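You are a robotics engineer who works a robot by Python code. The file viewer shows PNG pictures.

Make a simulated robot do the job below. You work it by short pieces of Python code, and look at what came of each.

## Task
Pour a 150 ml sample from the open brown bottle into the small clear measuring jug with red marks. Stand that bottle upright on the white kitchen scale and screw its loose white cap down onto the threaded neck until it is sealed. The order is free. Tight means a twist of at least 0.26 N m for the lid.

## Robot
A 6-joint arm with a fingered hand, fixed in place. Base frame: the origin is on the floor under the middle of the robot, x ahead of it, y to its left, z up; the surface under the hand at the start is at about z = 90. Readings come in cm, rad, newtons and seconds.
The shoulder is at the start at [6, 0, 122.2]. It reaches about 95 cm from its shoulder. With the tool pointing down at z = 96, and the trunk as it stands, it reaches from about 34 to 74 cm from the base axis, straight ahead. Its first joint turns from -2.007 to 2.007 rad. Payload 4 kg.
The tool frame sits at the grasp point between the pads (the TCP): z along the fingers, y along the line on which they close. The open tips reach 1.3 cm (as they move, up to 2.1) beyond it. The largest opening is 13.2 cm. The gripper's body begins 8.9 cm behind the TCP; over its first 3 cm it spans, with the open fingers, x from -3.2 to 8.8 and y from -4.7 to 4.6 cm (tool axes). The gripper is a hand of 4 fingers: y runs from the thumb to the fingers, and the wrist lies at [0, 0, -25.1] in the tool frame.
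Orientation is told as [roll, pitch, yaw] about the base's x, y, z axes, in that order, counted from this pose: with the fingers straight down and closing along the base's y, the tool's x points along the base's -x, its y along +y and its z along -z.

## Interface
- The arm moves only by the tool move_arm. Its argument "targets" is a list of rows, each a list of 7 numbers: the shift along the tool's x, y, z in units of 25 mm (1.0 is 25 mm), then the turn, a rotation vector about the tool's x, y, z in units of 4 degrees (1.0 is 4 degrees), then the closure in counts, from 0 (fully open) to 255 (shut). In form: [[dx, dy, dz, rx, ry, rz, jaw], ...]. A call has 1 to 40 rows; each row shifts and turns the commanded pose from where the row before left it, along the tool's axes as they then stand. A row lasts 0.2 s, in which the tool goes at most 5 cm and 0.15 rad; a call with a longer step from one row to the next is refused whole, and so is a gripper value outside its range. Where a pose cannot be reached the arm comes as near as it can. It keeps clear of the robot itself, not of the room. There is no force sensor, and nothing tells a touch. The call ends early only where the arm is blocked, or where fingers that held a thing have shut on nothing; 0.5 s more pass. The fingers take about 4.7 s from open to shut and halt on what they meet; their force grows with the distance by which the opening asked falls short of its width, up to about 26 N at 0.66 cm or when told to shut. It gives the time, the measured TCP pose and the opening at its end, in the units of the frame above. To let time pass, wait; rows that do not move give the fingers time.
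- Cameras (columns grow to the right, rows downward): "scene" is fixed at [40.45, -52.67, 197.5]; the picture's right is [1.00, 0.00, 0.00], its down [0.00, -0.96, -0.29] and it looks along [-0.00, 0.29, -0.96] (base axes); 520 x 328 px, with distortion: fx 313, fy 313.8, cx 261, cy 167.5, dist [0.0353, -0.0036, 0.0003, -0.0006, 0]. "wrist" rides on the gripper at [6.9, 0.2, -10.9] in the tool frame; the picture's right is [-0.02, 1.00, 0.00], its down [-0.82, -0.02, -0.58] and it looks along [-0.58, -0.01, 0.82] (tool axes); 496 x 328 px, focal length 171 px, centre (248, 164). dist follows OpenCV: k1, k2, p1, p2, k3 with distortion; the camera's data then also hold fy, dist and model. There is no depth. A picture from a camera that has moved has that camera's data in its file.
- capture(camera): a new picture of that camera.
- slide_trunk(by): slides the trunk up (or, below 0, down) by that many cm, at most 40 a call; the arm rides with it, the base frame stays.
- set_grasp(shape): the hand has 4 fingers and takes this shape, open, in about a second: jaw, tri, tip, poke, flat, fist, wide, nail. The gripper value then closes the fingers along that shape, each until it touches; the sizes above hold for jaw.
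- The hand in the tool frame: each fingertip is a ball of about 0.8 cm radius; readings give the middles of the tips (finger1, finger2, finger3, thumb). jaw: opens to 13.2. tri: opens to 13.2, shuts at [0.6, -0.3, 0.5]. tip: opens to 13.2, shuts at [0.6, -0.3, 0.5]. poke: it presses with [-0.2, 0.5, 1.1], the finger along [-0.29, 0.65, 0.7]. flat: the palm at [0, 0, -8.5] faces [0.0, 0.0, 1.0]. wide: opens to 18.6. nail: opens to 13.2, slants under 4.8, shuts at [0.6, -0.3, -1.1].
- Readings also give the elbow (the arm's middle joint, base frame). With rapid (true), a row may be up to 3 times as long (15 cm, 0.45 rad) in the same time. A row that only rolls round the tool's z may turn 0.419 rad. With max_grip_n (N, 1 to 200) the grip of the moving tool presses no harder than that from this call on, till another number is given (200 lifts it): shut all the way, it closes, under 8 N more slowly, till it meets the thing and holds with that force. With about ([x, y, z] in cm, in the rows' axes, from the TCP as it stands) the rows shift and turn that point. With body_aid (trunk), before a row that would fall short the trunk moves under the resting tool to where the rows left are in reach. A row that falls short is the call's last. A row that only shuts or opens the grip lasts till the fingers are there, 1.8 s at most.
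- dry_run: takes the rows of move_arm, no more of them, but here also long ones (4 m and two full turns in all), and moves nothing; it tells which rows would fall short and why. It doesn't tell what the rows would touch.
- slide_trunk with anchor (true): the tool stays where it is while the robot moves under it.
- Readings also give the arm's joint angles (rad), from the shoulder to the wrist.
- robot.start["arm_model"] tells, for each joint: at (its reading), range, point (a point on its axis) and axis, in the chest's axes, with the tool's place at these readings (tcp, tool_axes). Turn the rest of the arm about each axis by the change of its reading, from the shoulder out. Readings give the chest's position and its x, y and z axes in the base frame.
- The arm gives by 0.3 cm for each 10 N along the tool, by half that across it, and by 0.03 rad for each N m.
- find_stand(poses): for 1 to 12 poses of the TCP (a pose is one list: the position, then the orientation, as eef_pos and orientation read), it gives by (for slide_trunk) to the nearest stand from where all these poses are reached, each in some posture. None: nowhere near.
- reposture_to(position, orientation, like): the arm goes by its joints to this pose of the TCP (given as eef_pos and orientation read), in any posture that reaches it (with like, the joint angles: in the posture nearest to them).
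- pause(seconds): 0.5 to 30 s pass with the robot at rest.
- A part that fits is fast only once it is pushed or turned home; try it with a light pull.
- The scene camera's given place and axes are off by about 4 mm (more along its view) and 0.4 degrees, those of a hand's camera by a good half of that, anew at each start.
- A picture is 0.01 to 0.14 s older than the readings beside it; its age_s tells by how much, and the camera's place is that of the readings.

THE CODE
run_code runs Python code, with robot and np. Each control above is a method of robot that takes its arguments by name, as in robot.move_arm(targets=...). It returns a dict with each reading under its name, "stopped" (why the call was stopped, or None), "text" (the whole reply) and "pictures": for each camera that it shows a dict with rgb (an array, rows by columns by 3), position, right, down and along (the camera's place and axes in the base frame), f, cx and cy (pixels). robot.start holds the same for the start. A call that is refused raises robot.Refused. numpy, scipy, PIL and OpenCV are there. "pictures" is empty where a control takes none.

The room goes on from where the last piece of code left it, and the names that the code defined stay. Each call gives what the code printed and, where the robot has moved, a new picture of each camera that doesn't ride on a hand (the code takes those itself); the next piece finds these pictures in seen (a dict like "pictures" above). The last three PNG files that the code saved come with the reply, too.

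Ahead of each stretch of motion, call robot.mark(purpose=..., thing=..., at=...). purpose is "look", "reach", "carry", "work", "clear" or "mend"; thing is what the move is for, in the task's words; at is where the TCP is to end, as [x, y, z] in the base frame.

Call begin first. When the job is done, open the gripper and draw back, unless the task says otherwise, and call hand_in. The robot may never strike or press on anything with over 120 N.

Request:
begin()

```text
The code runs in /workdir/runs/start0.
time: 0.0
eef_pos: [31.37, -24.74, 138.62]
orientation: [0.0, 0.001, -0.001]
width: 13.19
shape: jaw
fingertips: [[1.71, 7.43, 0.51], [-1.77, 7.37, 0.52], [-1.78, -7.37, 0.5], [1.75, -7.44, 0.53]]
joint angles: [0.77, 0.04, 0.0, 1.562, 0.0, 1.538, -2.34]
elbow: [9.64, -3.81, 160.82]
trunk travel left (down, up): [-92.9, 6.1]
chest position: [-0.07, 0.04, 122.15]
chest axes: [[1.0, 0.0002, 0.0], [-0.0002, 1.0, 0.0], [0.0, 0.0, 1.0]]
at 0 s; pictures: scene
```

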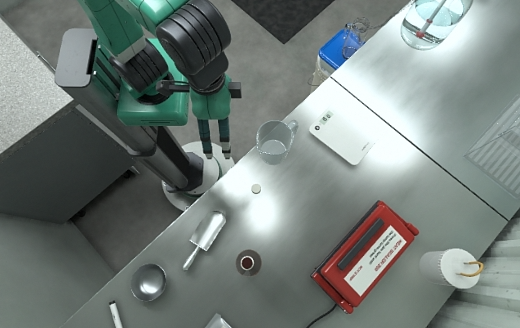

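```python
from PIL import Image
import cv2
print({k:(v if k not in('pictures','text') else None) for k,v in robot.start.items()})
p=robot.start['pictures']['scene']
print({k:v for k,v in p.items() if k!='rgb'})
def save(p,name,box=None,s=3):
    im=Image.fromarray(p['rgb'] if isinstance(p,dict) else p)
    if box: im=im.crop(box)
    im=im.resize((int(im.width*s),int(im.height*s)),Image.BICUBIC); im.save(name)
save(p,'a.png')
save(p,'b.png',(200,90,400,300),6)
r=robot.capture(camera='wrist')
w=r['pictures']['wrist']
print({k:v for k,v in w.items() if k!='rgb'})
save(w,'c.png')
```

```text
{'stopped': None, 'text': None, 'time': 0.0, 'eef_pos': [31.37, -24.74, 138.62], 'orientation': [0.0, 0.001, -0.001], 'width': 13.19, 'shape': 'jaw', 'fingertips': [[1.71, 7.43, 0.51], [-1.77, 7.37, 0.52], [-1.78, -7.37, 0.5], [1.75, -7.44, 0.53]], 'joint angles': [0.77, 0.04, 0.0, 1.562, 0.0, 1.538, -2.34], 'elbow': [9.64, -3.81, 160.82], 'trunk travel left (down, up)': [-92.9, 6.1], 'chest position': [-0.07, 0.04, 122.15], 'chest axes': [[1.0, 0.0002, 0.0], [-0.0002, 1.0, 0.0], [0.0, 0.0, 1.0]], 'pictures': None, 'arm_model': {'at': [0.77004, 0.04084, 0.0, 1.56242, -0.00017, 1.53816, -2.34101], 'range': [[-1.95477, 1.95477], [-0.31416, 2.70526], [0.0, 0.0], [0.03491, 2.56563], [-2.86234, 2.86234], [-2.00713, 2.00713], [-3.00197, 3.00197]], 'point': [[6.0, 0.0, -10.0], [6.0, 0.0, 0.0], [6.34, -0.33, 11.69], [9.82, -3.7, 38.8], [16.8, -10.47, 42.21], [31.44, -24.67, 41.55], [31.44, -24.67, 34.55]], 'axis': [[0.0, 0.0, -1.0], [0.6961, 0.7179, 0.0], [0.0, 0.0, 0.0], [0.6961, 0.7179, 0.0], [0.7175, -0.6957, -0.0326], [0.6961, 0.7179, -0.0001], [0.0, -0.0001, -1.0]], 'slides': [False, False, False, False, False, False, False], 'tcp': [31.44, -24.67, 16.41], 'tool_axes': [[-1.0, -0.0002, 0.0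], [-0.0002, 1.0, -0.0001], [0.0, -0.0001, -1.0]]}}
{'position': array([ 40.45, -52.67, 197.5 ]), 'right': array([1.e+00, 3.e-04, 0.e+00]), 'down': array([ 3.000e-04, -9.574e-01, -2.887e-01]), 'along': array([-1.000e-04,  2.887e-01, -9.574e-01]), 'f': 313.0, 'cx': 261.0, 'cy': 167.5, 'fy': 313.8, 'dist': array([ 0.0353, -0.0036,  0.0003, -0.0006,  0.    ]), 'model': 'radial', 'age_s': 0.119}
{'position': array([ 24.52, -24.48, 149.61]), 'right': array([ 2.470e-02,  9.997e-01, -9.000e-04]), 'down': array([ 0.8157, -0.0197,  0.5781]), 'along': array([ 0.5779, -0.0151, -0.8159]), 'f': 171.0, 'cx': 248.0, 'cy': 164.0, 'age_s': 0.116}
at 0 s; pictures: a.png, b.png, c.png
```

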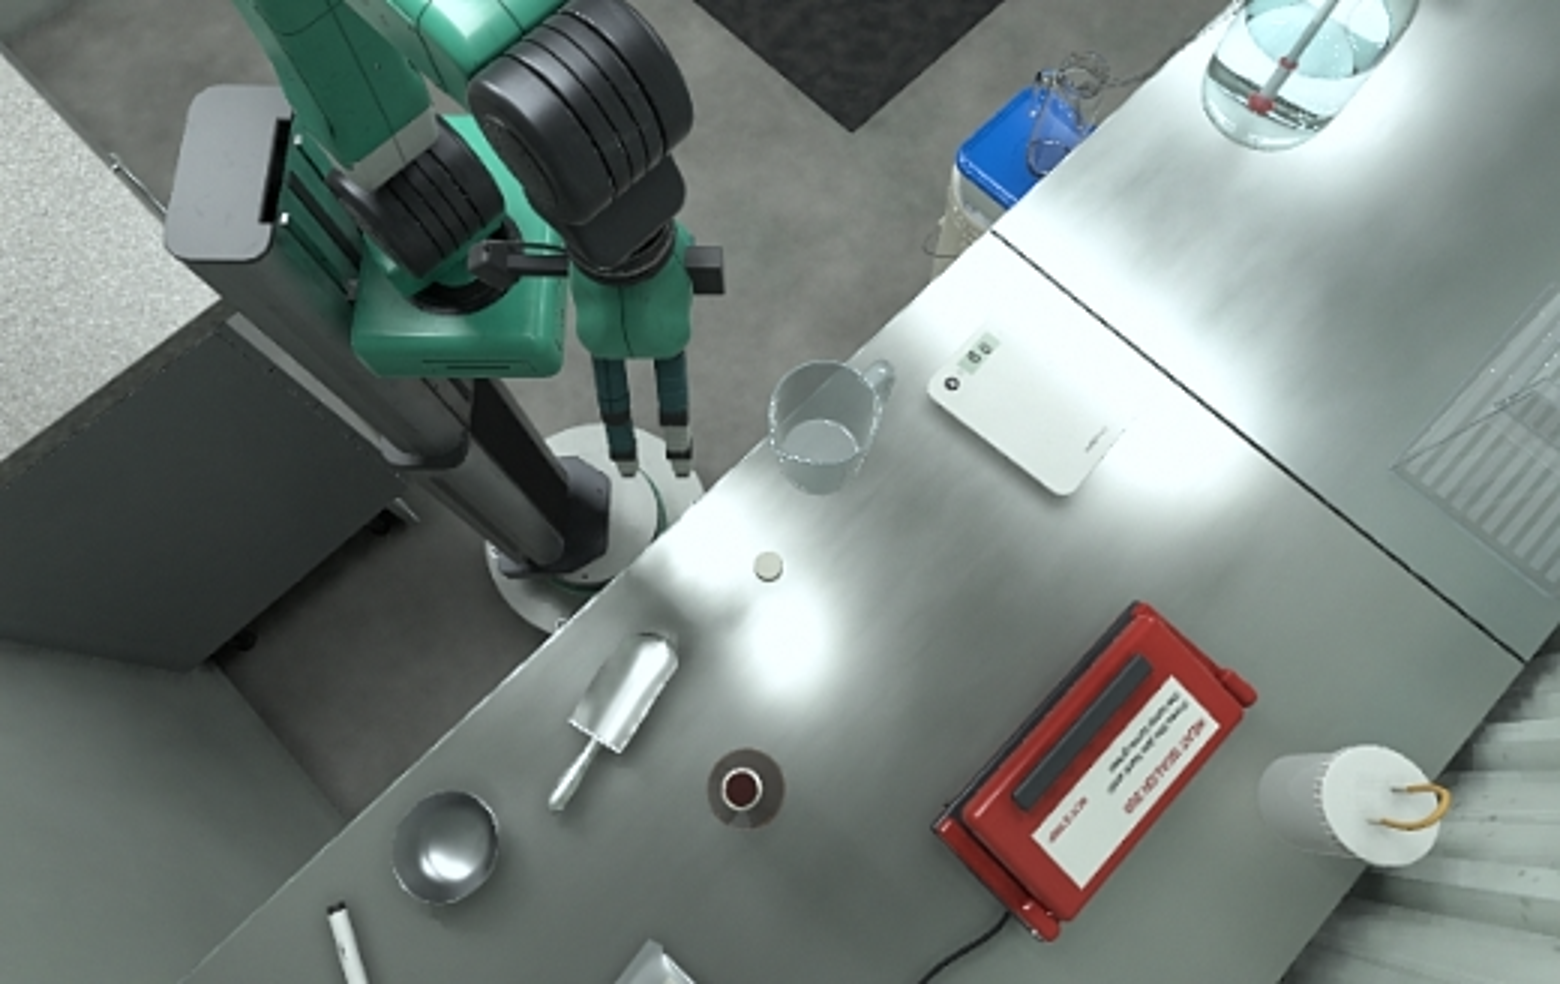

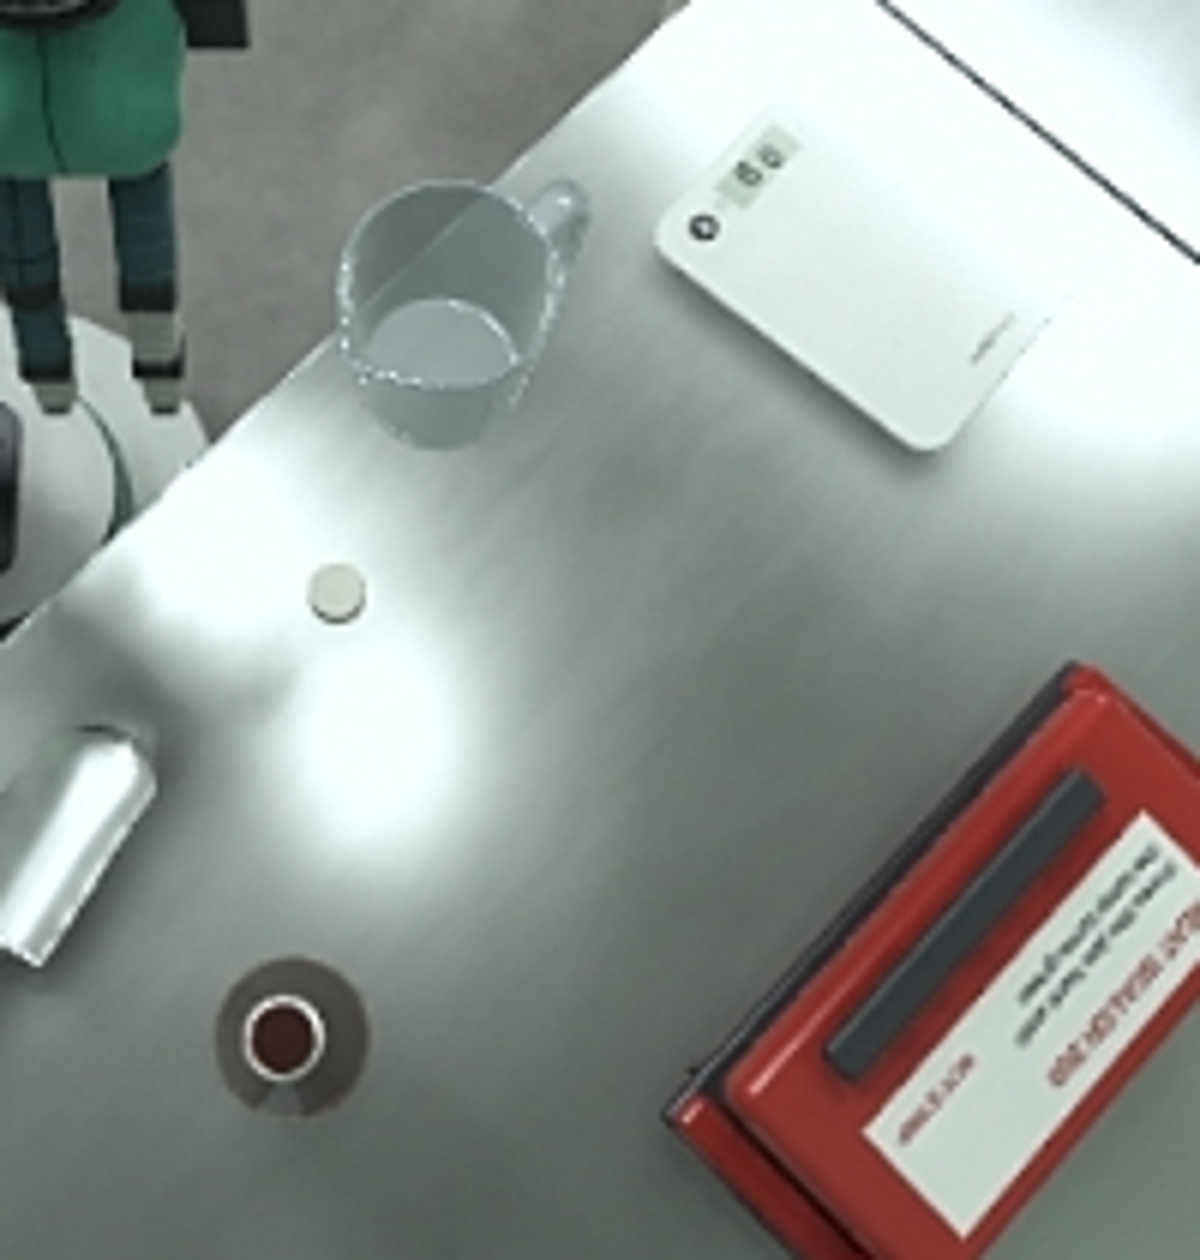

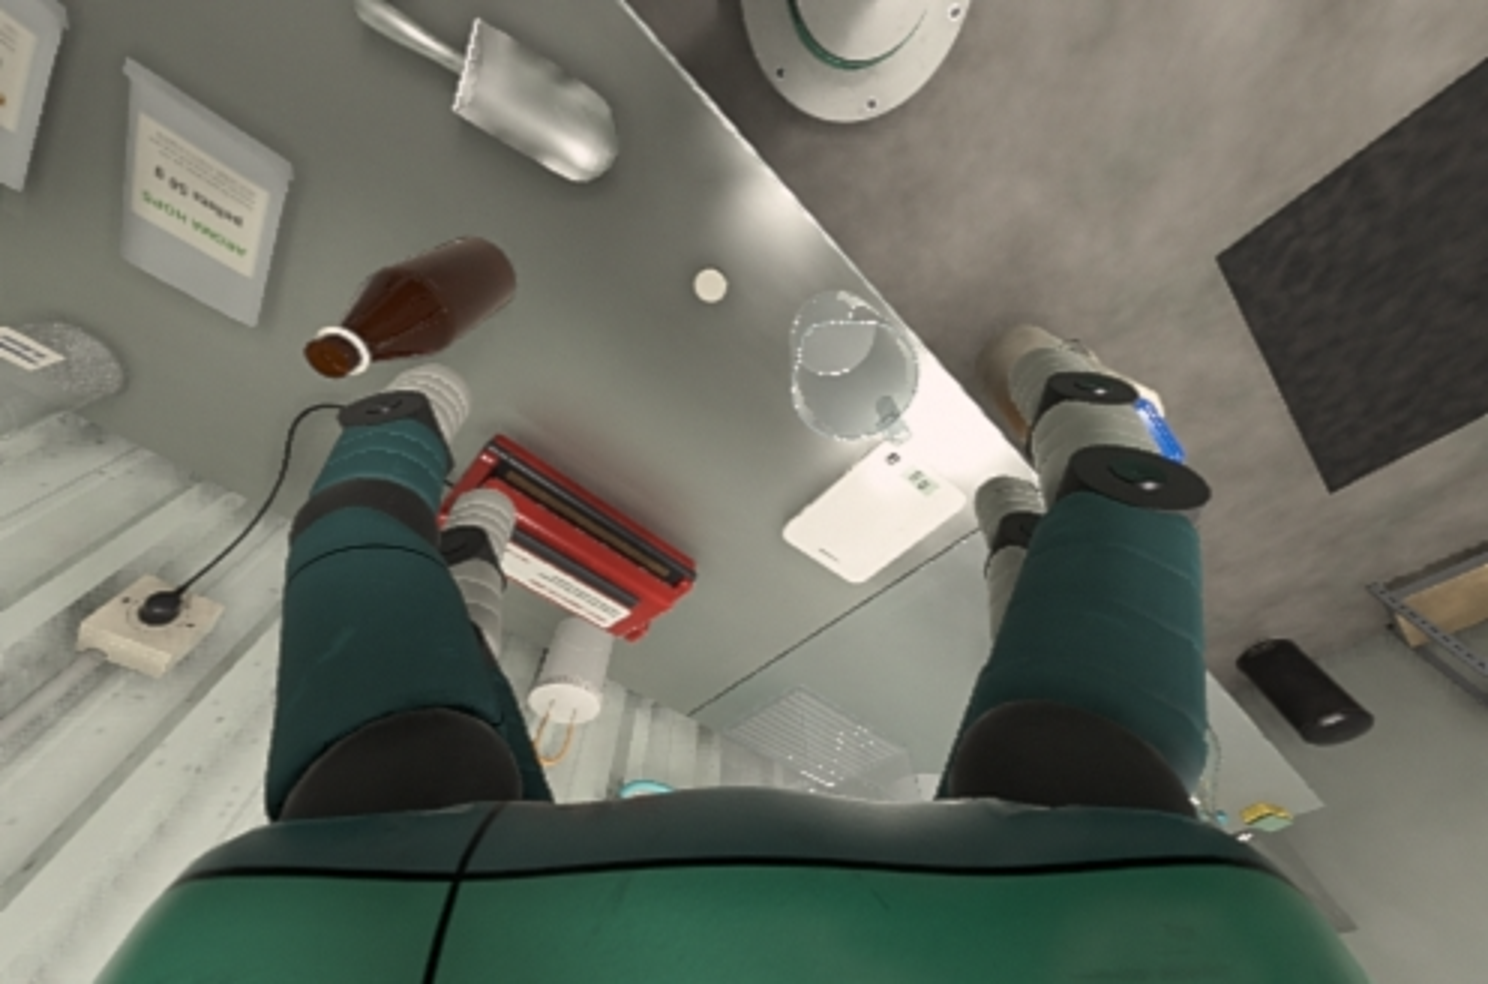

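```python
from scipy.spatial.transform import Rotation as Rot
from scipy.optimize import least_squares
from PIL import ImageDraw
np.set_printoptions(precision=3,suppress=True,linewidth=160)
def camR(p):
    R=np.array([p['right'],p['down'],p['along']],float)
    u,s,vt=np.linalg.svd(R); return u@vt
def K(p): return np.array([[p['f'],0,p['cx']],[0,p.get('fy',p['f']),p['cy']],[0,0,1.]])
def proj(p,X):
    X=np.atleast_2d(np.array(X,float)); Xc=(X-p['position'])@camR(p).T
    d=np.array(p.get('dist',np.zeros(5)),float)
    uv,_=cv2.projectPoints(Xc,np.zeros(3),np.zeros(3),K(p),d); return uv.reshape(-1,2)
def ray(p,uv):
    d=np.array(p.get('dist',np.zeros(5)),float)
    n=cv2.undistortPoints(np.array(uv,float).reshape(1,1,2),K(p),d).ravel()
    v=camR(p).T@np.array([n[0],n[1],1]); return v/np.linalg.norm(v)
def atz(p,uv,z):
    v=ray(p,uv); return p['position']+v*(z-p['position'][2])/v[2]
def tri(obs):
    A=np.zeros((3,3));b=np.zeros(3)
    for p,uv in obs:
        v=ray(p,uv);M=np.eye(3)-np.outer(v,v);A+=M;b+=M@p['position']
    X=np.linalg.solve(A,b)
    return X,[proj(p,X)[0]-uv for p,uv in obs]
def cap(cam,n=1):
    ps=[robot.capture(camera=cam)['pictures'][cam] for i in range(n)]
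    p=dict(ps[-1]); p['rgb']=np.clip(np.mean([q['rgb'].astype(float) for q in ps],0)+.5,0,255).astype(np.uint8); return p
def zoom(p,box,s,name=None,pts=None,grid=10,gain=1.0,gamma=1.0):
    a=p['rgb'] if isinstance(p,dict) else p
    a=np.clip(255*(a/255.*gain)**gamma,0,255).astype(np.uint8)
    im=Image.fromarray(a).crop(box); im=im.resize((im.width*s,im.height*s),Image.BICUBIC)
    d=ImageDraw.Draw(im)
    if grid:
        for x in range((box[0]//grid+1)*grid,box[2],grid):
            X=(x-box[0]+.5)*s; d.line([X,0,X,8],fill=(255,255,0)); d.text((X+2,8),str(x),fill=(255,0,255))
        for y in range((box[1]//grid+1)*grid,box[3],grid):
            Y=(y-box[1]+.5)*s; d.line([0,Y,8,Y],fill=(255,255,0)); d.text((10,Y-5),str(y),fill=(255,0,255))
    if pts is not None:
        for u,v in pts:
            X=(u-box[0]+.5)*s;Y=(v-box[1]+.5)*s; d.ellipse([X-1,Y-1,X+1,Y+1],fill=(0,255,0))
    if name: im.save(name)
    return im
def hcat(ims,name):
    W=sum(i.width for i in ims);H=max(i.height for i in ims);o=Image.new('RGB',(W,H));x=0
    for i in ims:o.paste(i,(x,0));x+=i.width
    o.save(name)
S0=cap('scene',6);W0=cap('wrist',6)
hcat([zoom(W0,(92,70,182,136),10),zoom(S0,(226,240,272,286),14)],'a.png')
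hcat([zoom(W0,(225,85,315,160),9),zoom(S0,(245,112,305,200),9)],'b.png')
hcat([zoom(W0,(255,140,330,200),10),zoom(S0,(300,95,390,175),9,gamma=3)],'c.png')
print(robot.capture(camera='scene')['text'])
```

```text
taken
at 0 s; pictures: a.png, b.png, c.png
```

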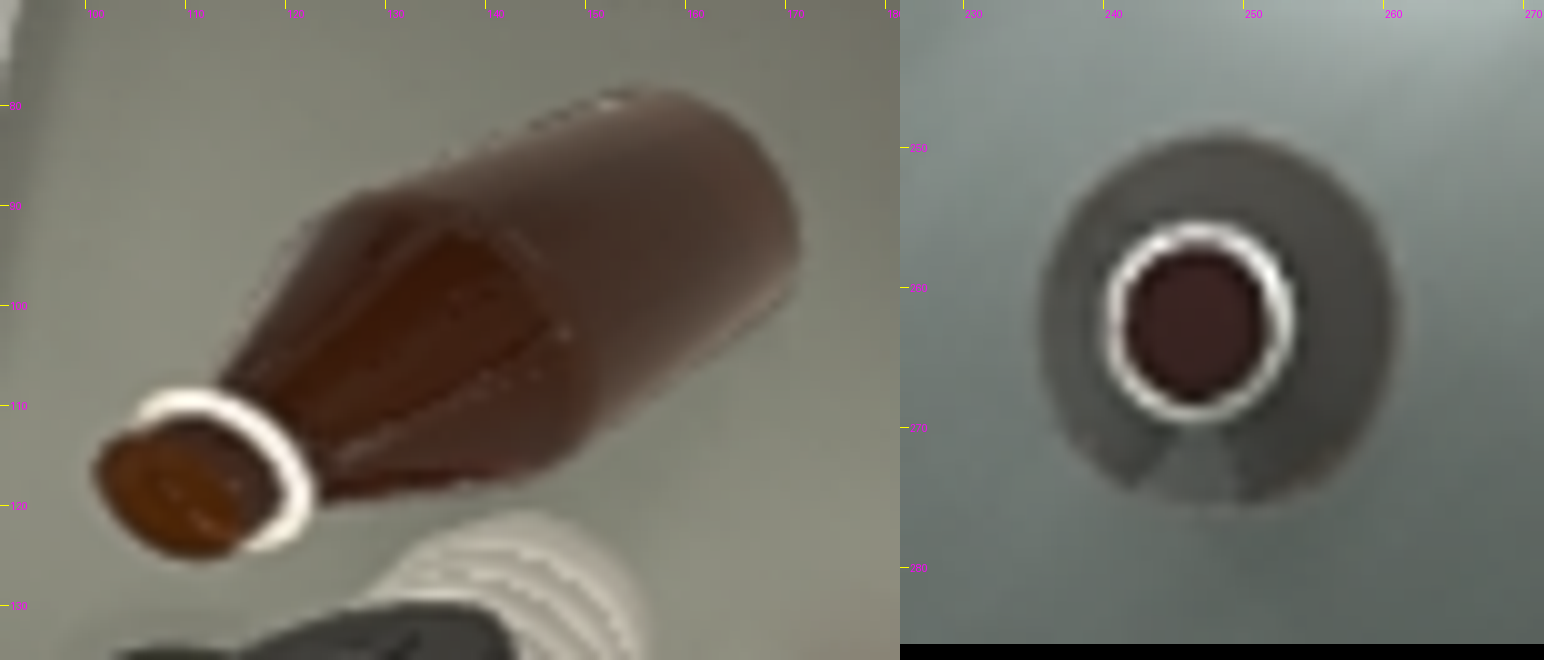

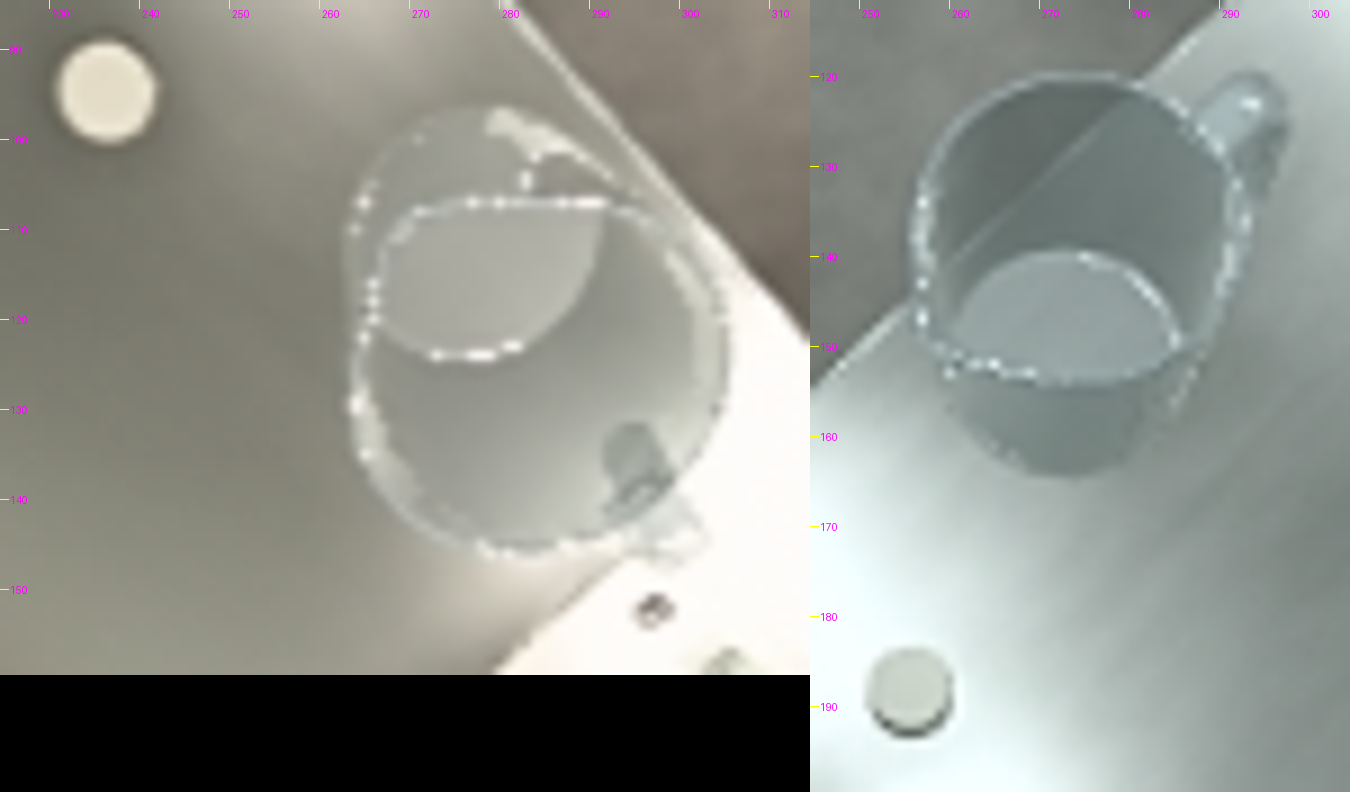

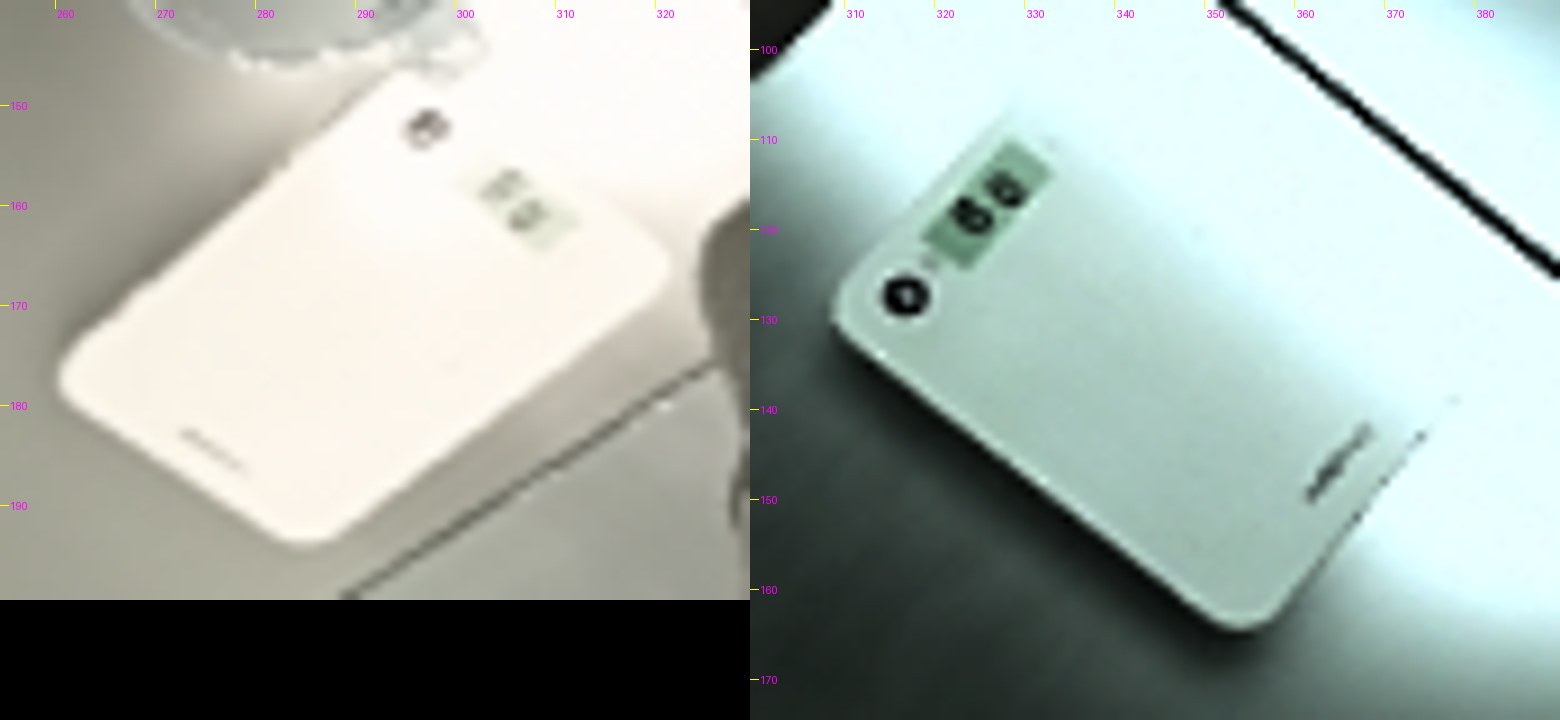

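```python
for n,a,b in [('mouth',(108.2,118.7),(246.4,262.9)),('ring',(113.6,116.3),(246.9,262.4)),('cap',(236.3,94.7),(255.7,187.8)),('btn',(297.2,152.3),(316.8,127.4)),('logo',(275.5,184.5),(364.8,146)),('jugbot',(277.3,110.5),(272.8,151.7)),('jugrim',(284.5,126.5),(274,136.7)),('disp',(306,159.6),(326,117.2))]:
    print(n,*tri([(W0,np.array(a)),(S0,np.array(b))]))
hcat([zoom(S0,(380,0,520,200),5),zoom(S0,(60,220,260,328),4)],'a.png')
hcat([zoom(W0,(0,0,120,160),6),zoom(W0,(170,190,330,270),5)],'b.png')
a=S0['rgb'].astype(float); red=np.clip((a[...,0]-a[...,1])*6+160,0,255).astype(np.uint8)
a=W0['rgb'].astype(float); red2=np.clip((a[...,0]-a[...,1])*8+128,0,255).astype(np.uint8)
hcat([zoom(np.dstack([red]*3),(245,112,305,200),9),zoom(np.dstack([red2]*3),(225,85,315,160),9)],'c.png')
```

```text
mouth [ 36.571 -52.897 116.185] [array([1.289, 1.23 ]), array([-1.079,  0.526])]
ring [ 36.622 -52.783 114.69 ] [array([1.255, 1.231]), array([-1.087,  0.534])]
cap [ 38.32 -28.39  91.91] [array([0.795, 0.969]), array([-0.845,  0.716])]
btn [60.943 -5.417 90.961] [array([0.673, 0.31 ]), array([-0.227,  0.768])]
logo [ 77.646 -12.992  91.503] [array([0.698, 0.378]), array([-0.338,  0.946])]
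jugbot [ 44.559 -14.328  89.241] [array([0.852, 0.654]), array([-0.556,  0.882])]
jugrim [ 44.495 -14.266 103.473] [array([0.981, 0.605]), array([-0.439,  0.931])]
disp [64.61  -1.256 90.871] [array([0.644, 0.26 ]), array([-0.165,  0.738])]
at 0 s; pictures: a.png, b.png, c.png
```

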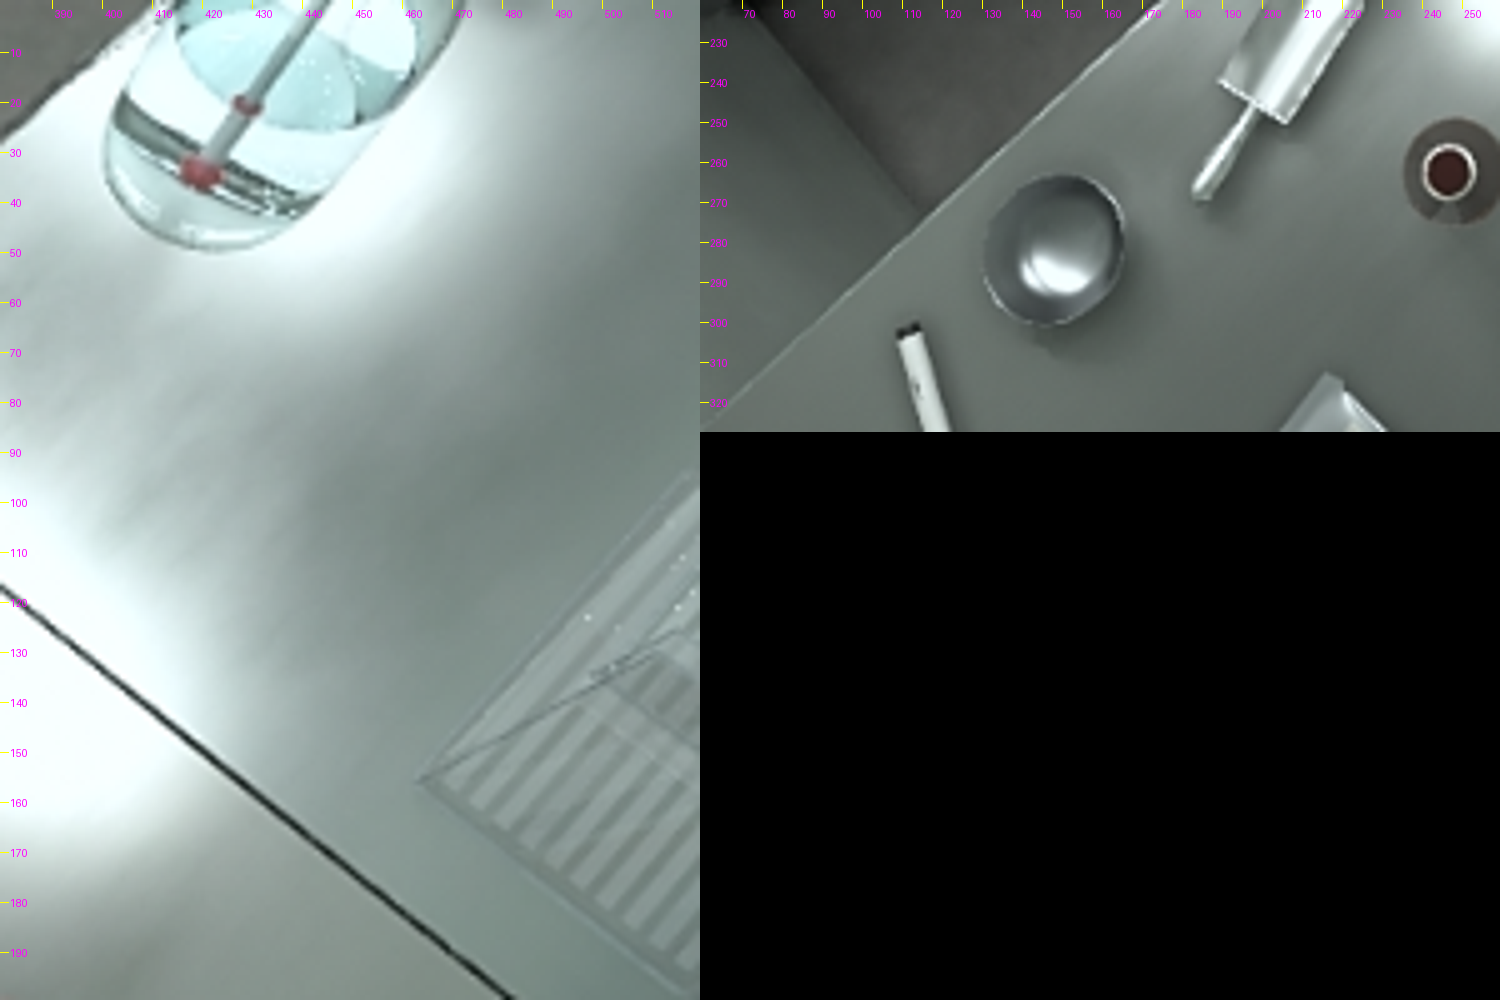

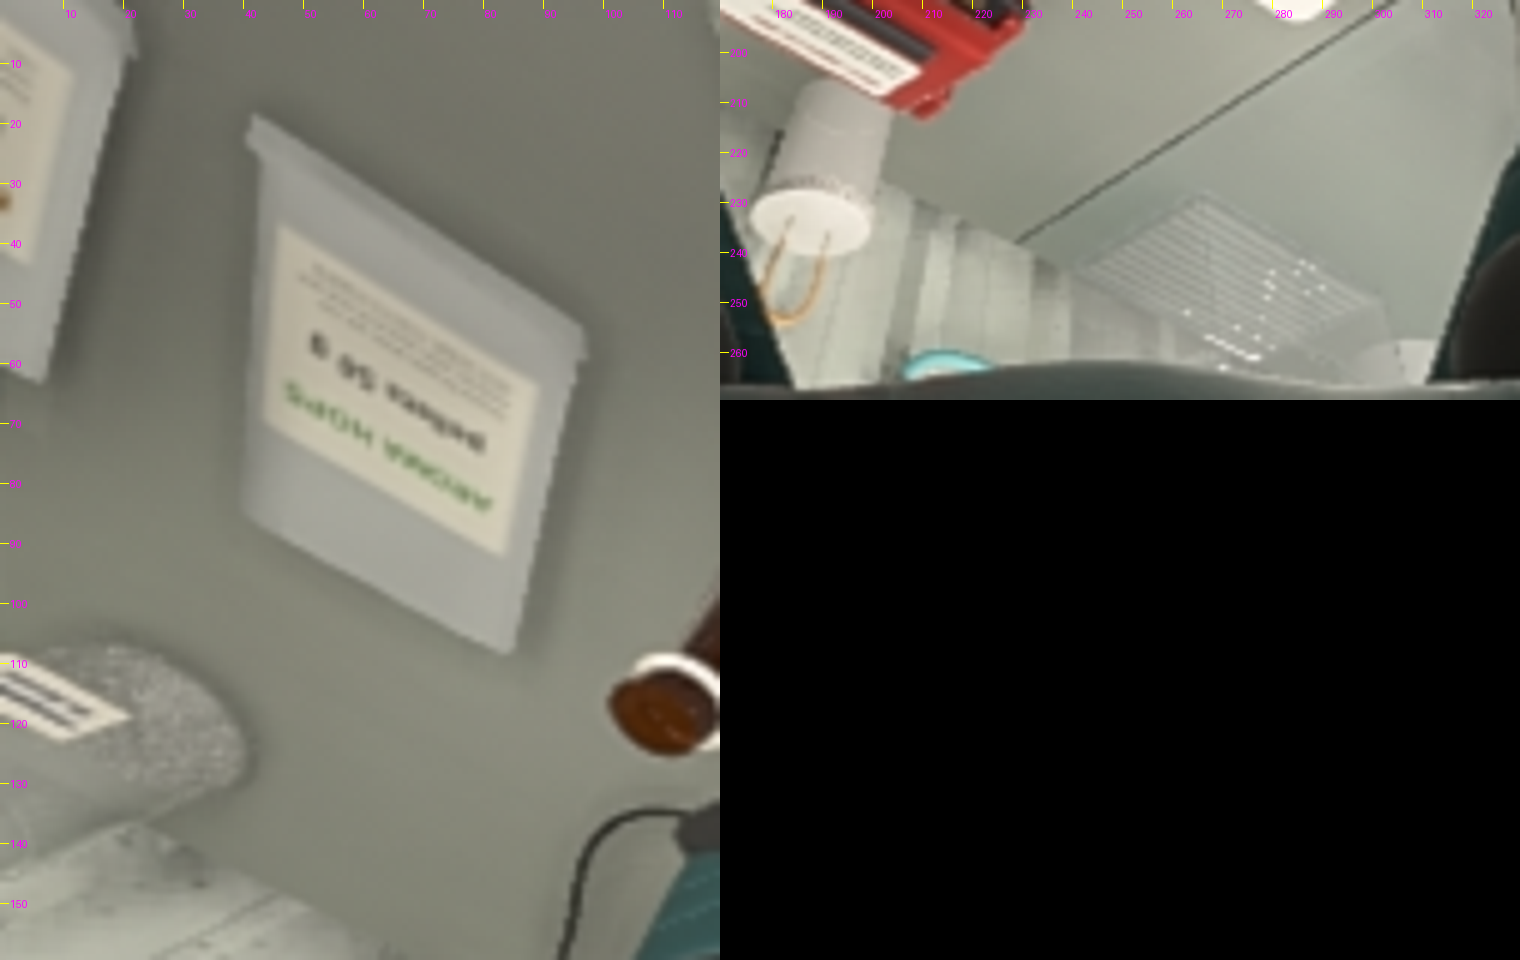

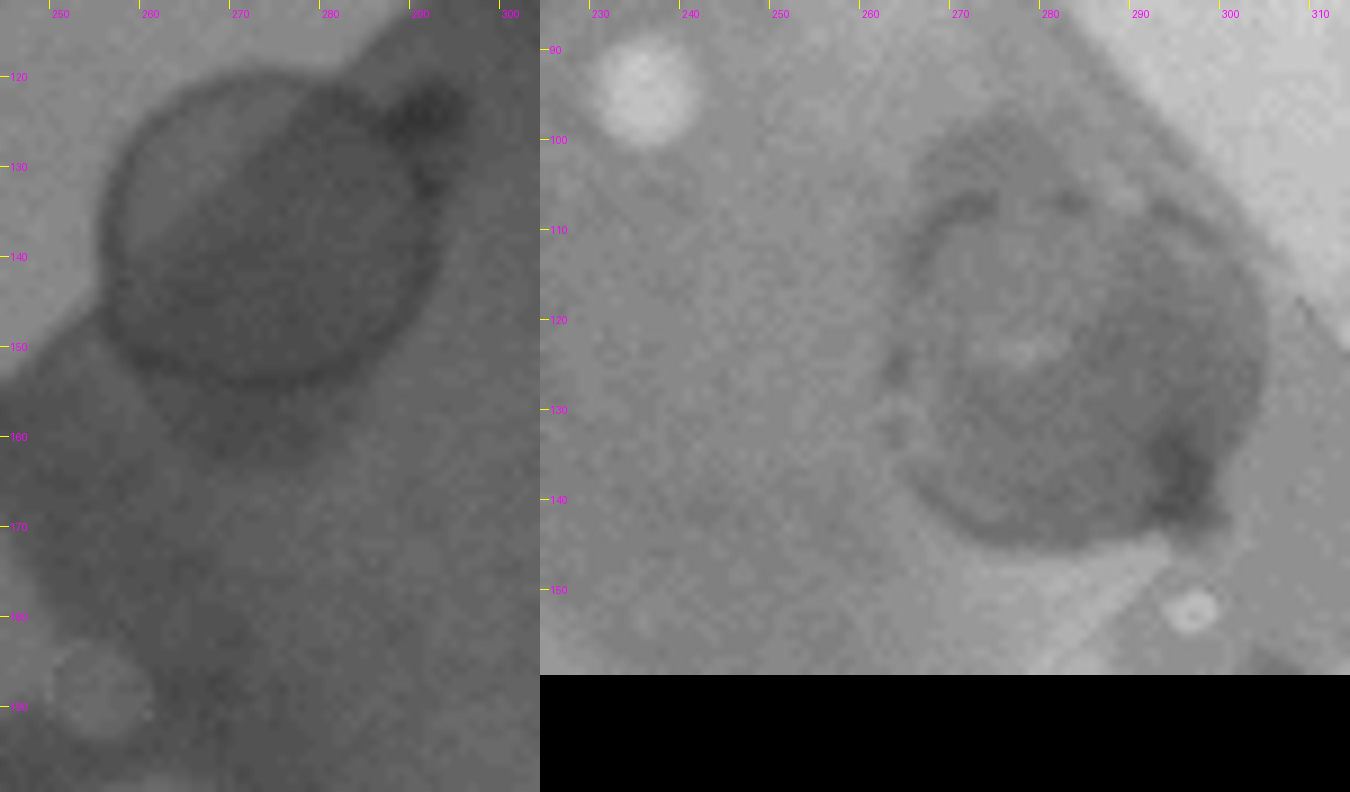

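```python
AM=robot.start['arm_model']; R0=np.diag([-1.,1,-1])
q_at=np.array(AM['at']);PT=np.array(AM['point']);AX=np.array(AM['axis']);RNG=np.array(AM['range'])
def fk(q,chest=(-0.07,0.04,122.15),full=False):
    R=np.eye(3);t=np.zeros(3);pts=[]
    for i in range(7):
        pts.append(R@PT[i]+t+chest)
        if i==2: continue
        Ri=Rot.from_rotvec(AX[i]/np.linalg.norm(AX[i])*(q[i]-q_at[i])).as_matrix()
        t=t+R@(PT[i]-Ri@PT[i]);R=R@Ri
    p=R@np.array(AM['tcp'])+t+chest;Rt=R@np.array(AM['tool_axes']).T
    return (p,Rt,np.array(pts)) if full else (p,Rt)
idx=[0,1,3,4,5,6]
def ik(p,R,q0,cz=122.15):
    def f(x):
        q=np.zeros(7);q[idx]=x;pp,RR=fk(q,(-0.07,0.04,cz))
        return np.r_[pp-p,20*Rot.from_matrix(RR@R.T).as_rotvec()]
    s=least_squares(f,np.array(q0)[idx],method='lm');q=np.zeros(7);q[idx]=s.x
    return q,np.abs(s.fun).max()
def margin(q): return np.min(np.minimum(q-RNG[:,0],RNG[:,1]-q)[idx])
def o2R(o): return Rot.from_euler('xyz',o).as_matrix()@R0
def R2o(R): return Rot.from_matrix(R@R0).as_euler('xyz')
def Rz(a): return Rot.from_euler('z',a,degrees=True).as_matrix()
def side(az,pitch=0):  # camera up, fingers at azimuth az, pitched down
    a=np.radians(az);b=np.radians(pitch)
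    z=np.array([np.cos(a)*np.cos(b),np.sin(a)*np.cos(b),-np.sin(b)]);x=np.array([np.cos(a)*np.sin(b),np.sin(a)*np.sin(b),np.cos(b)])
    return np.c_[x,np.cross(z,x),z]
def circ(c,r,n=60): 
    a=np.linspace(0,2*np.pi,n,endpoint=False);return np.c_[c[0]+r*np.cos(a),c[1]+r*np.sin(a),np.full(n,c[2])]
m=atz(W0,(108.2,118.7),116.2);print(m)
pts=np.vstack([proj(W0,circ((m[0],m[1],z),r)) for z,r in [(116.2,1.35),(114.6,1.7),(105,3.7),(90,3.7)]])
j=atz(W0,(284.5,126.5),103.5);print(j,atz(W0,(277.3,110.5),90.3))
pj=np.vstack([proj(W0,circ((j[0],j[1],z),r)) for z,r in [(103.5,5.7),(90.3,4.6)]])
hcat([zoom(W0,(92,70,182,136),10,pts=pts),zoom(W0,(255,90,315,155),10,pts=pj)],'a.png')
for uv in [(306.5,130),(354.5,167),(380,138.5),(331,103),(311,275),(379,200),(350,312),(419,230)]: print(uv,atz(S0,uv,91.3))
```

```text
[ 36.306 -53.018 116.2  ]
[ 44.292 -14.571 103.5  ] [ 43.971 -14.82   90.3  ]
(306.5, 130) [57.148 -6.291 91.3  ]
(354.5, 167) [ 73.506 -20.448  91.3  ]
(380, 138.5) [83.617 -9.667 91.3  ]
(331, 103) [66.806  4.677 91.3  ]
(311, 275) [ 56.448 -56.45   91.3  ]
(379, 200) [ 80.814 -32.21   91.3  ]
(350, 312) [ 67.93  -67.076  91.3  ]
(419, 230) [ 92.821 -42.197  91.3  ]
at 0 s; pictures: a.png
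```

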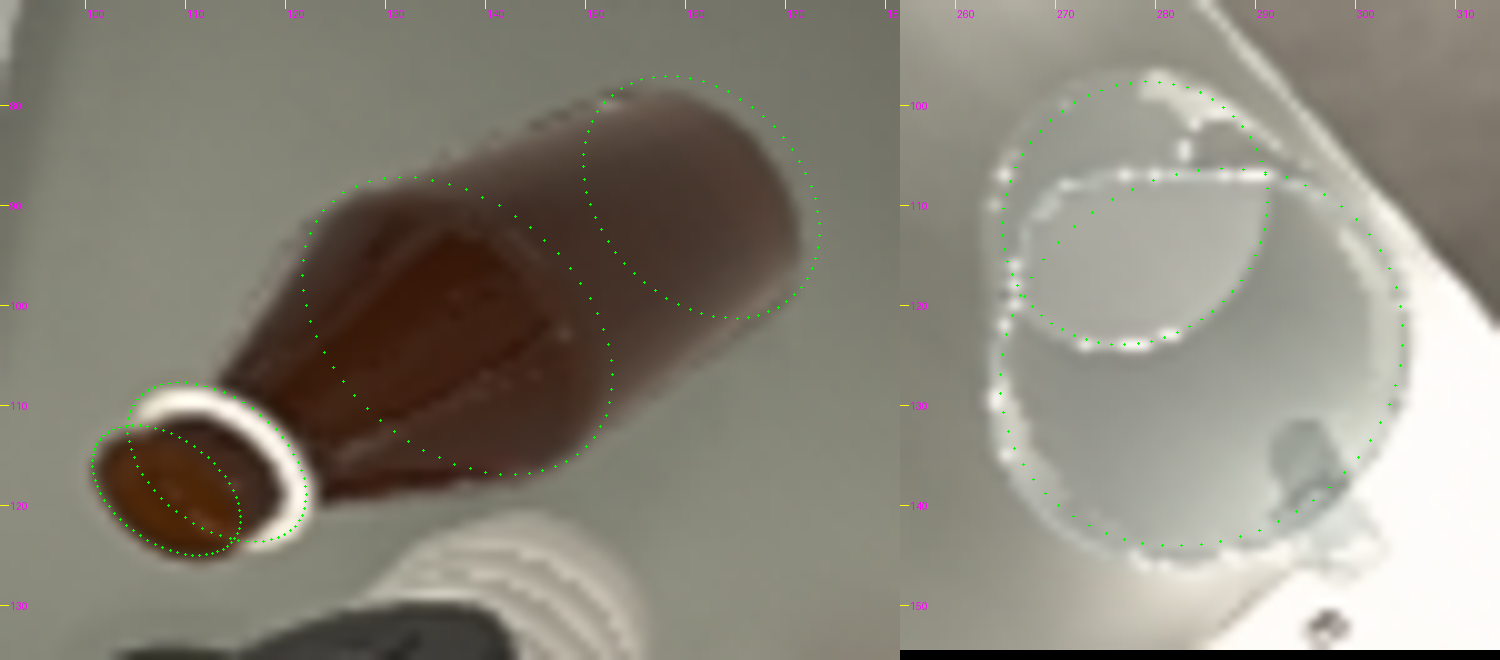

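```python
JUG=np.array([44.3,-14.5,90.]);BOT=np.array([36.4,-52.9,90.]);SC=np.array([71.0,-8.3,91.3])
prof=[(0,3.6),(3,3.6),(6,3.6),(9,3.6),(12,3.6),(15,3.6),(18,3.0),(21,2.2),(24,1.4),(24.6,1.7),(26.2,1.35)]
def pour_pose(az,phi,th,lip,hg=11.7,H=26.2,rl=1.2,dz=-0.5):
    d=Rz(az+phi)@np.array([1.,0,0]);ax=np.cross([0,0,1],d)
    T=Rot.from_rotvec(ax*np.radians(th)).as_matrix();Ru=side(az)
    lip_rel=np.array([0,0,H-hg])+rl*d+Ru[:,2]*dz
    return lip-T@lip_rel,T@Ru
def wcam(p,R):
    w=dict(f=171.,cx=248.,cy=164.);Rs=o2R(robot.start['orientation']);ps=np.array(robot.start['eef_pos'])
    w['position']=p+R@Rs.T@(W0['position']-ps)
    for k in('right','down','along'): w[k]=R@Rs.T@W0[k]
    return w
def sim(az,phi,th,q0):
    d=Rz(az+phi)@np.array([1.,0,0])
    p,R=pour_pose(az,phi,th,JUG+[0,0,17.5]-1.5*d)
    q,e=ik(p,R,q0);print(az,phi,th,p,q,round(e,3),round(margin(q),2))
    B=np.vstack([np.c_[np.full(40,h-11.7),r*np.cos(np.linspace(0,6.28,40)),r*np.sin(np.linspace(0,6.28,40))-.5] for h,r in prof])@R.T+p
    Hd=np.array([[x,y,z] for x in(-3.5,0,3.5) for y in(-5,-2.5,0,2.5,5) for z in np.arange(-28,1,1.5)]+[[x,y,z] for x in(5,7,9) for y in(-1.5,1.5) for z in(-10,-12,-14)])@R.T+p
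    Jp=np.vstack([circ(JUG+[0,0,h],r) for h,r in[(0.3,4.4),(2.8,4.6),(13.5,5.7)]])
    out=[]
    for c,bg in((wcam(p,R),W0['rgb']),(S0,S0['rgb'])):
        im=(bg//2).copy()
        for P,col in((B,(255,160,0)),(Jp,(0,255,255)))+(((Hd,(0,255,0)),) if c is S0 else ()):
            ok=(P-c['position'])@c['along']>0.5
            for u,v in proj(c,P[ok]):
                if abs(u)<2000 and abs(v)<2000: cv2.circle(im,(int(u),int(v)),0 if c is S0 else 1,col,-1)
        out.append(im)
    return np.hstack([out[0],cv2.resize(out[1][80:244,200:364],None,fx=2,fy=2)])
q0=[1.0,0.7,0,2,1.5,-1.4,1.0]
ims=[sim(az,phi,78,q0) for az,phi in[(0,90),(30,90),(45,60),(70,50),(45,-60),(-30,-50)]]
Image.fromarray(np.vstack([np.hstack(ims[i:i+2]) for i in(0,2,4)])).save('a.png')
```

```text
0 90 78 [ 44.8   -30.433 105.659] [ 1.148  2.746  0.     4.468 -1.834 -1.235  2.465] 0.0 -1.9
30 90 78 [ 52.699 -28.048 105.659] [ 1.02   2.45   0.     4.974 -1.582 -1.546  2.211] 0.0 -2.41
45 60 78 [ 48.828 -29.727 105.415] [ 1.035  0.845  0.     1.995  4.692 -1.039  0.589] 0.0 -1.83
70 50 78 [ 52.565 -28.049 105.345] [ 0.909  0.87   0.     1.703  4.277 -1.029  0.949] 0.0 -1.41
45 -60 78 [ 29.073  -9.972 105.415] [ 1.112  0.766  0.     2.362  0.834  1.069 -0.229] 0.0 0.2
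-30 -50 78 [ 41.922   1.191 105.345] [-0.068  0.726  0.     2.954  0.052 -1.428  2.905] 0.0 -0.39
at 0 s; pictures: a.png
```

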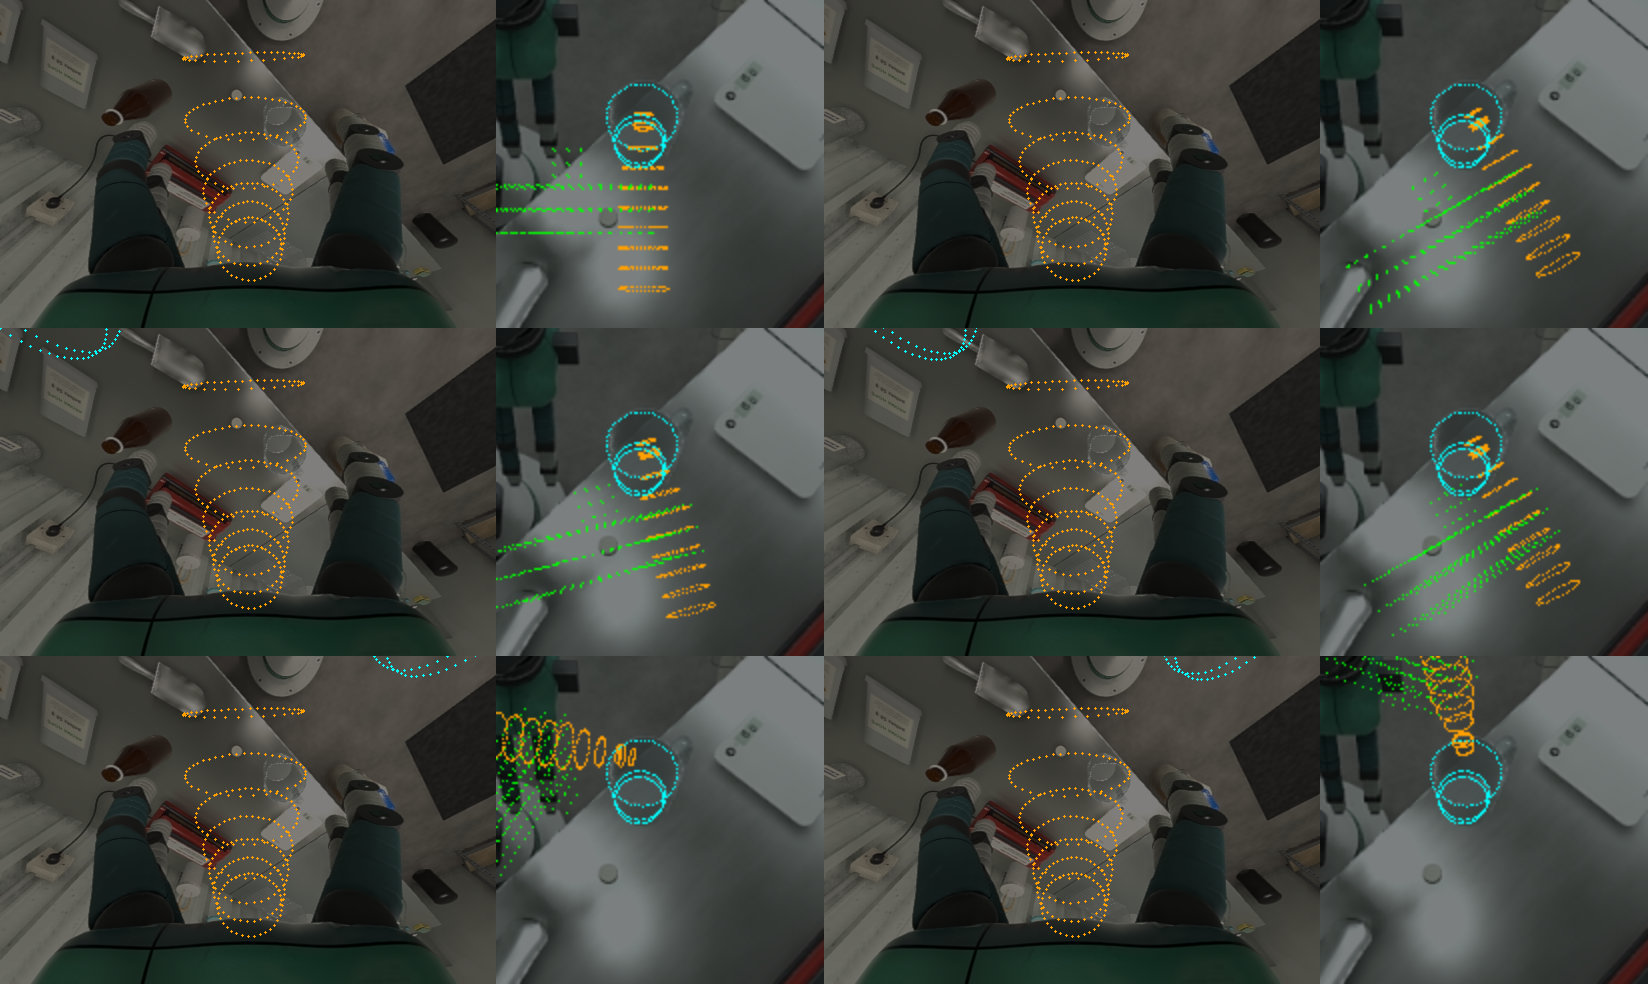

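```python
qs=np.array(robot.start['joint angles'])
def down(az): # tool down, tool x at azimuth az
    x=Rz(az)@np.array([1.,0,0]);z=np.array([0,0,-1.]);return np.c_[x,np.cross(z,x),z]
AZ=-20;Rg=side(AZ);G=np.array([BOT[0],BOT[1],102.4])
q=np.array([1.5,0.8,0,2,1.9,1.5,-2.0])
seq=[('pre',G-11*Rg[:,2],Rg),('grasp',G,Rg),('lift',G+[0,0,4],Rg)]
for th,az in[(30,50),(55,80),(70,80),(90,80)]:
    d=Rz(130)@np.array([1.,0,0]);seq.append((f'p{th}',*pour_pose(az,50,th,JUG+[0,0,17.5+max(0,(70-th)*.2)]-1.5*d,hg=12.4)))
seq+=[('scale',SC+[0,0,12.4],side(55)),('back',SC+[0,0,12.4]-7*side(55)[:,2],side(55)),('cap',np.array([38.3,-28.4,91.7]),down(200)),('neck',SC+[0,0,30],down(240))]
for n,p,R in seq:
    q,e=ik(p,R,q);print(n,p,q,round(e,3),round(margin(q),2))
Image.fromarray(sim(80,50,78,[.9,.9,0,1.7,1.1,1,-2.2])).save('a.png')
```

```text
pre [ 26.063 -49.138 102.4  ] [ 1.657  1.208  0.     1.959  1.834  1.577 -1.595] 0.0 0.3
grasp [ 36.4 -52.9 102.4] [ 1.418  1.225  0.     1.809  2.071  1.519 -1.476] 0.0 0.49
lift [ 36.4 -52.9 106.4] [ 1.418  1.126  0.     1.869  2.068  1.5   -1.442] 0.0 0.51
p30 [ 46.972 -23.127 103.988] [ 1.024  1.009  0.     1.841  1.232  1.329 -1.698] 0.0 0.68
p55 [ 53.148 -24.449 103.304] [ 0.853  1.084  0.     1.357  0.903  1.395 -1.763] 0.0 0.61
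p70 [ 54.086 -25.567 103.606] [ 0.852  0.996  0.     1.485  0.967  1.211 -2.012] 0.0 0.8
p90 [ 54.428 -25.974 108.379] [ 0.85   0.798  0.     1.718  1.129  1.011 -2.379] 0.0 0.62
scale [ 71.   -8.3 103.7] [ 0.519  1.355  0.     1.211  1.648  1.521 -0.998] 0.0 0.49
back [ 66.985 -14.034 103.7  ] [ 0.639  1.351  0.     1.224  1.547  1.586 -1.004] 0.0 0.42
cap [ 38.3 -28.4  91.7] [ 0.721  2.341  0.    -1.592 -0.     2.392 -2.641] 0.0 -1.63
neck [ 71.   -8.3 121.3] [ 0.128  1.119  0.     0.219 -0.     1.79  -2.745] 0.269 0.18
80 50 78 [ 54.792 -26.408 105.345] [ 0.851  0.932  0.     1.541  1.011  1.136 -2.13 ] 0.0 0.87
at 0 s; pictures: a.png
```

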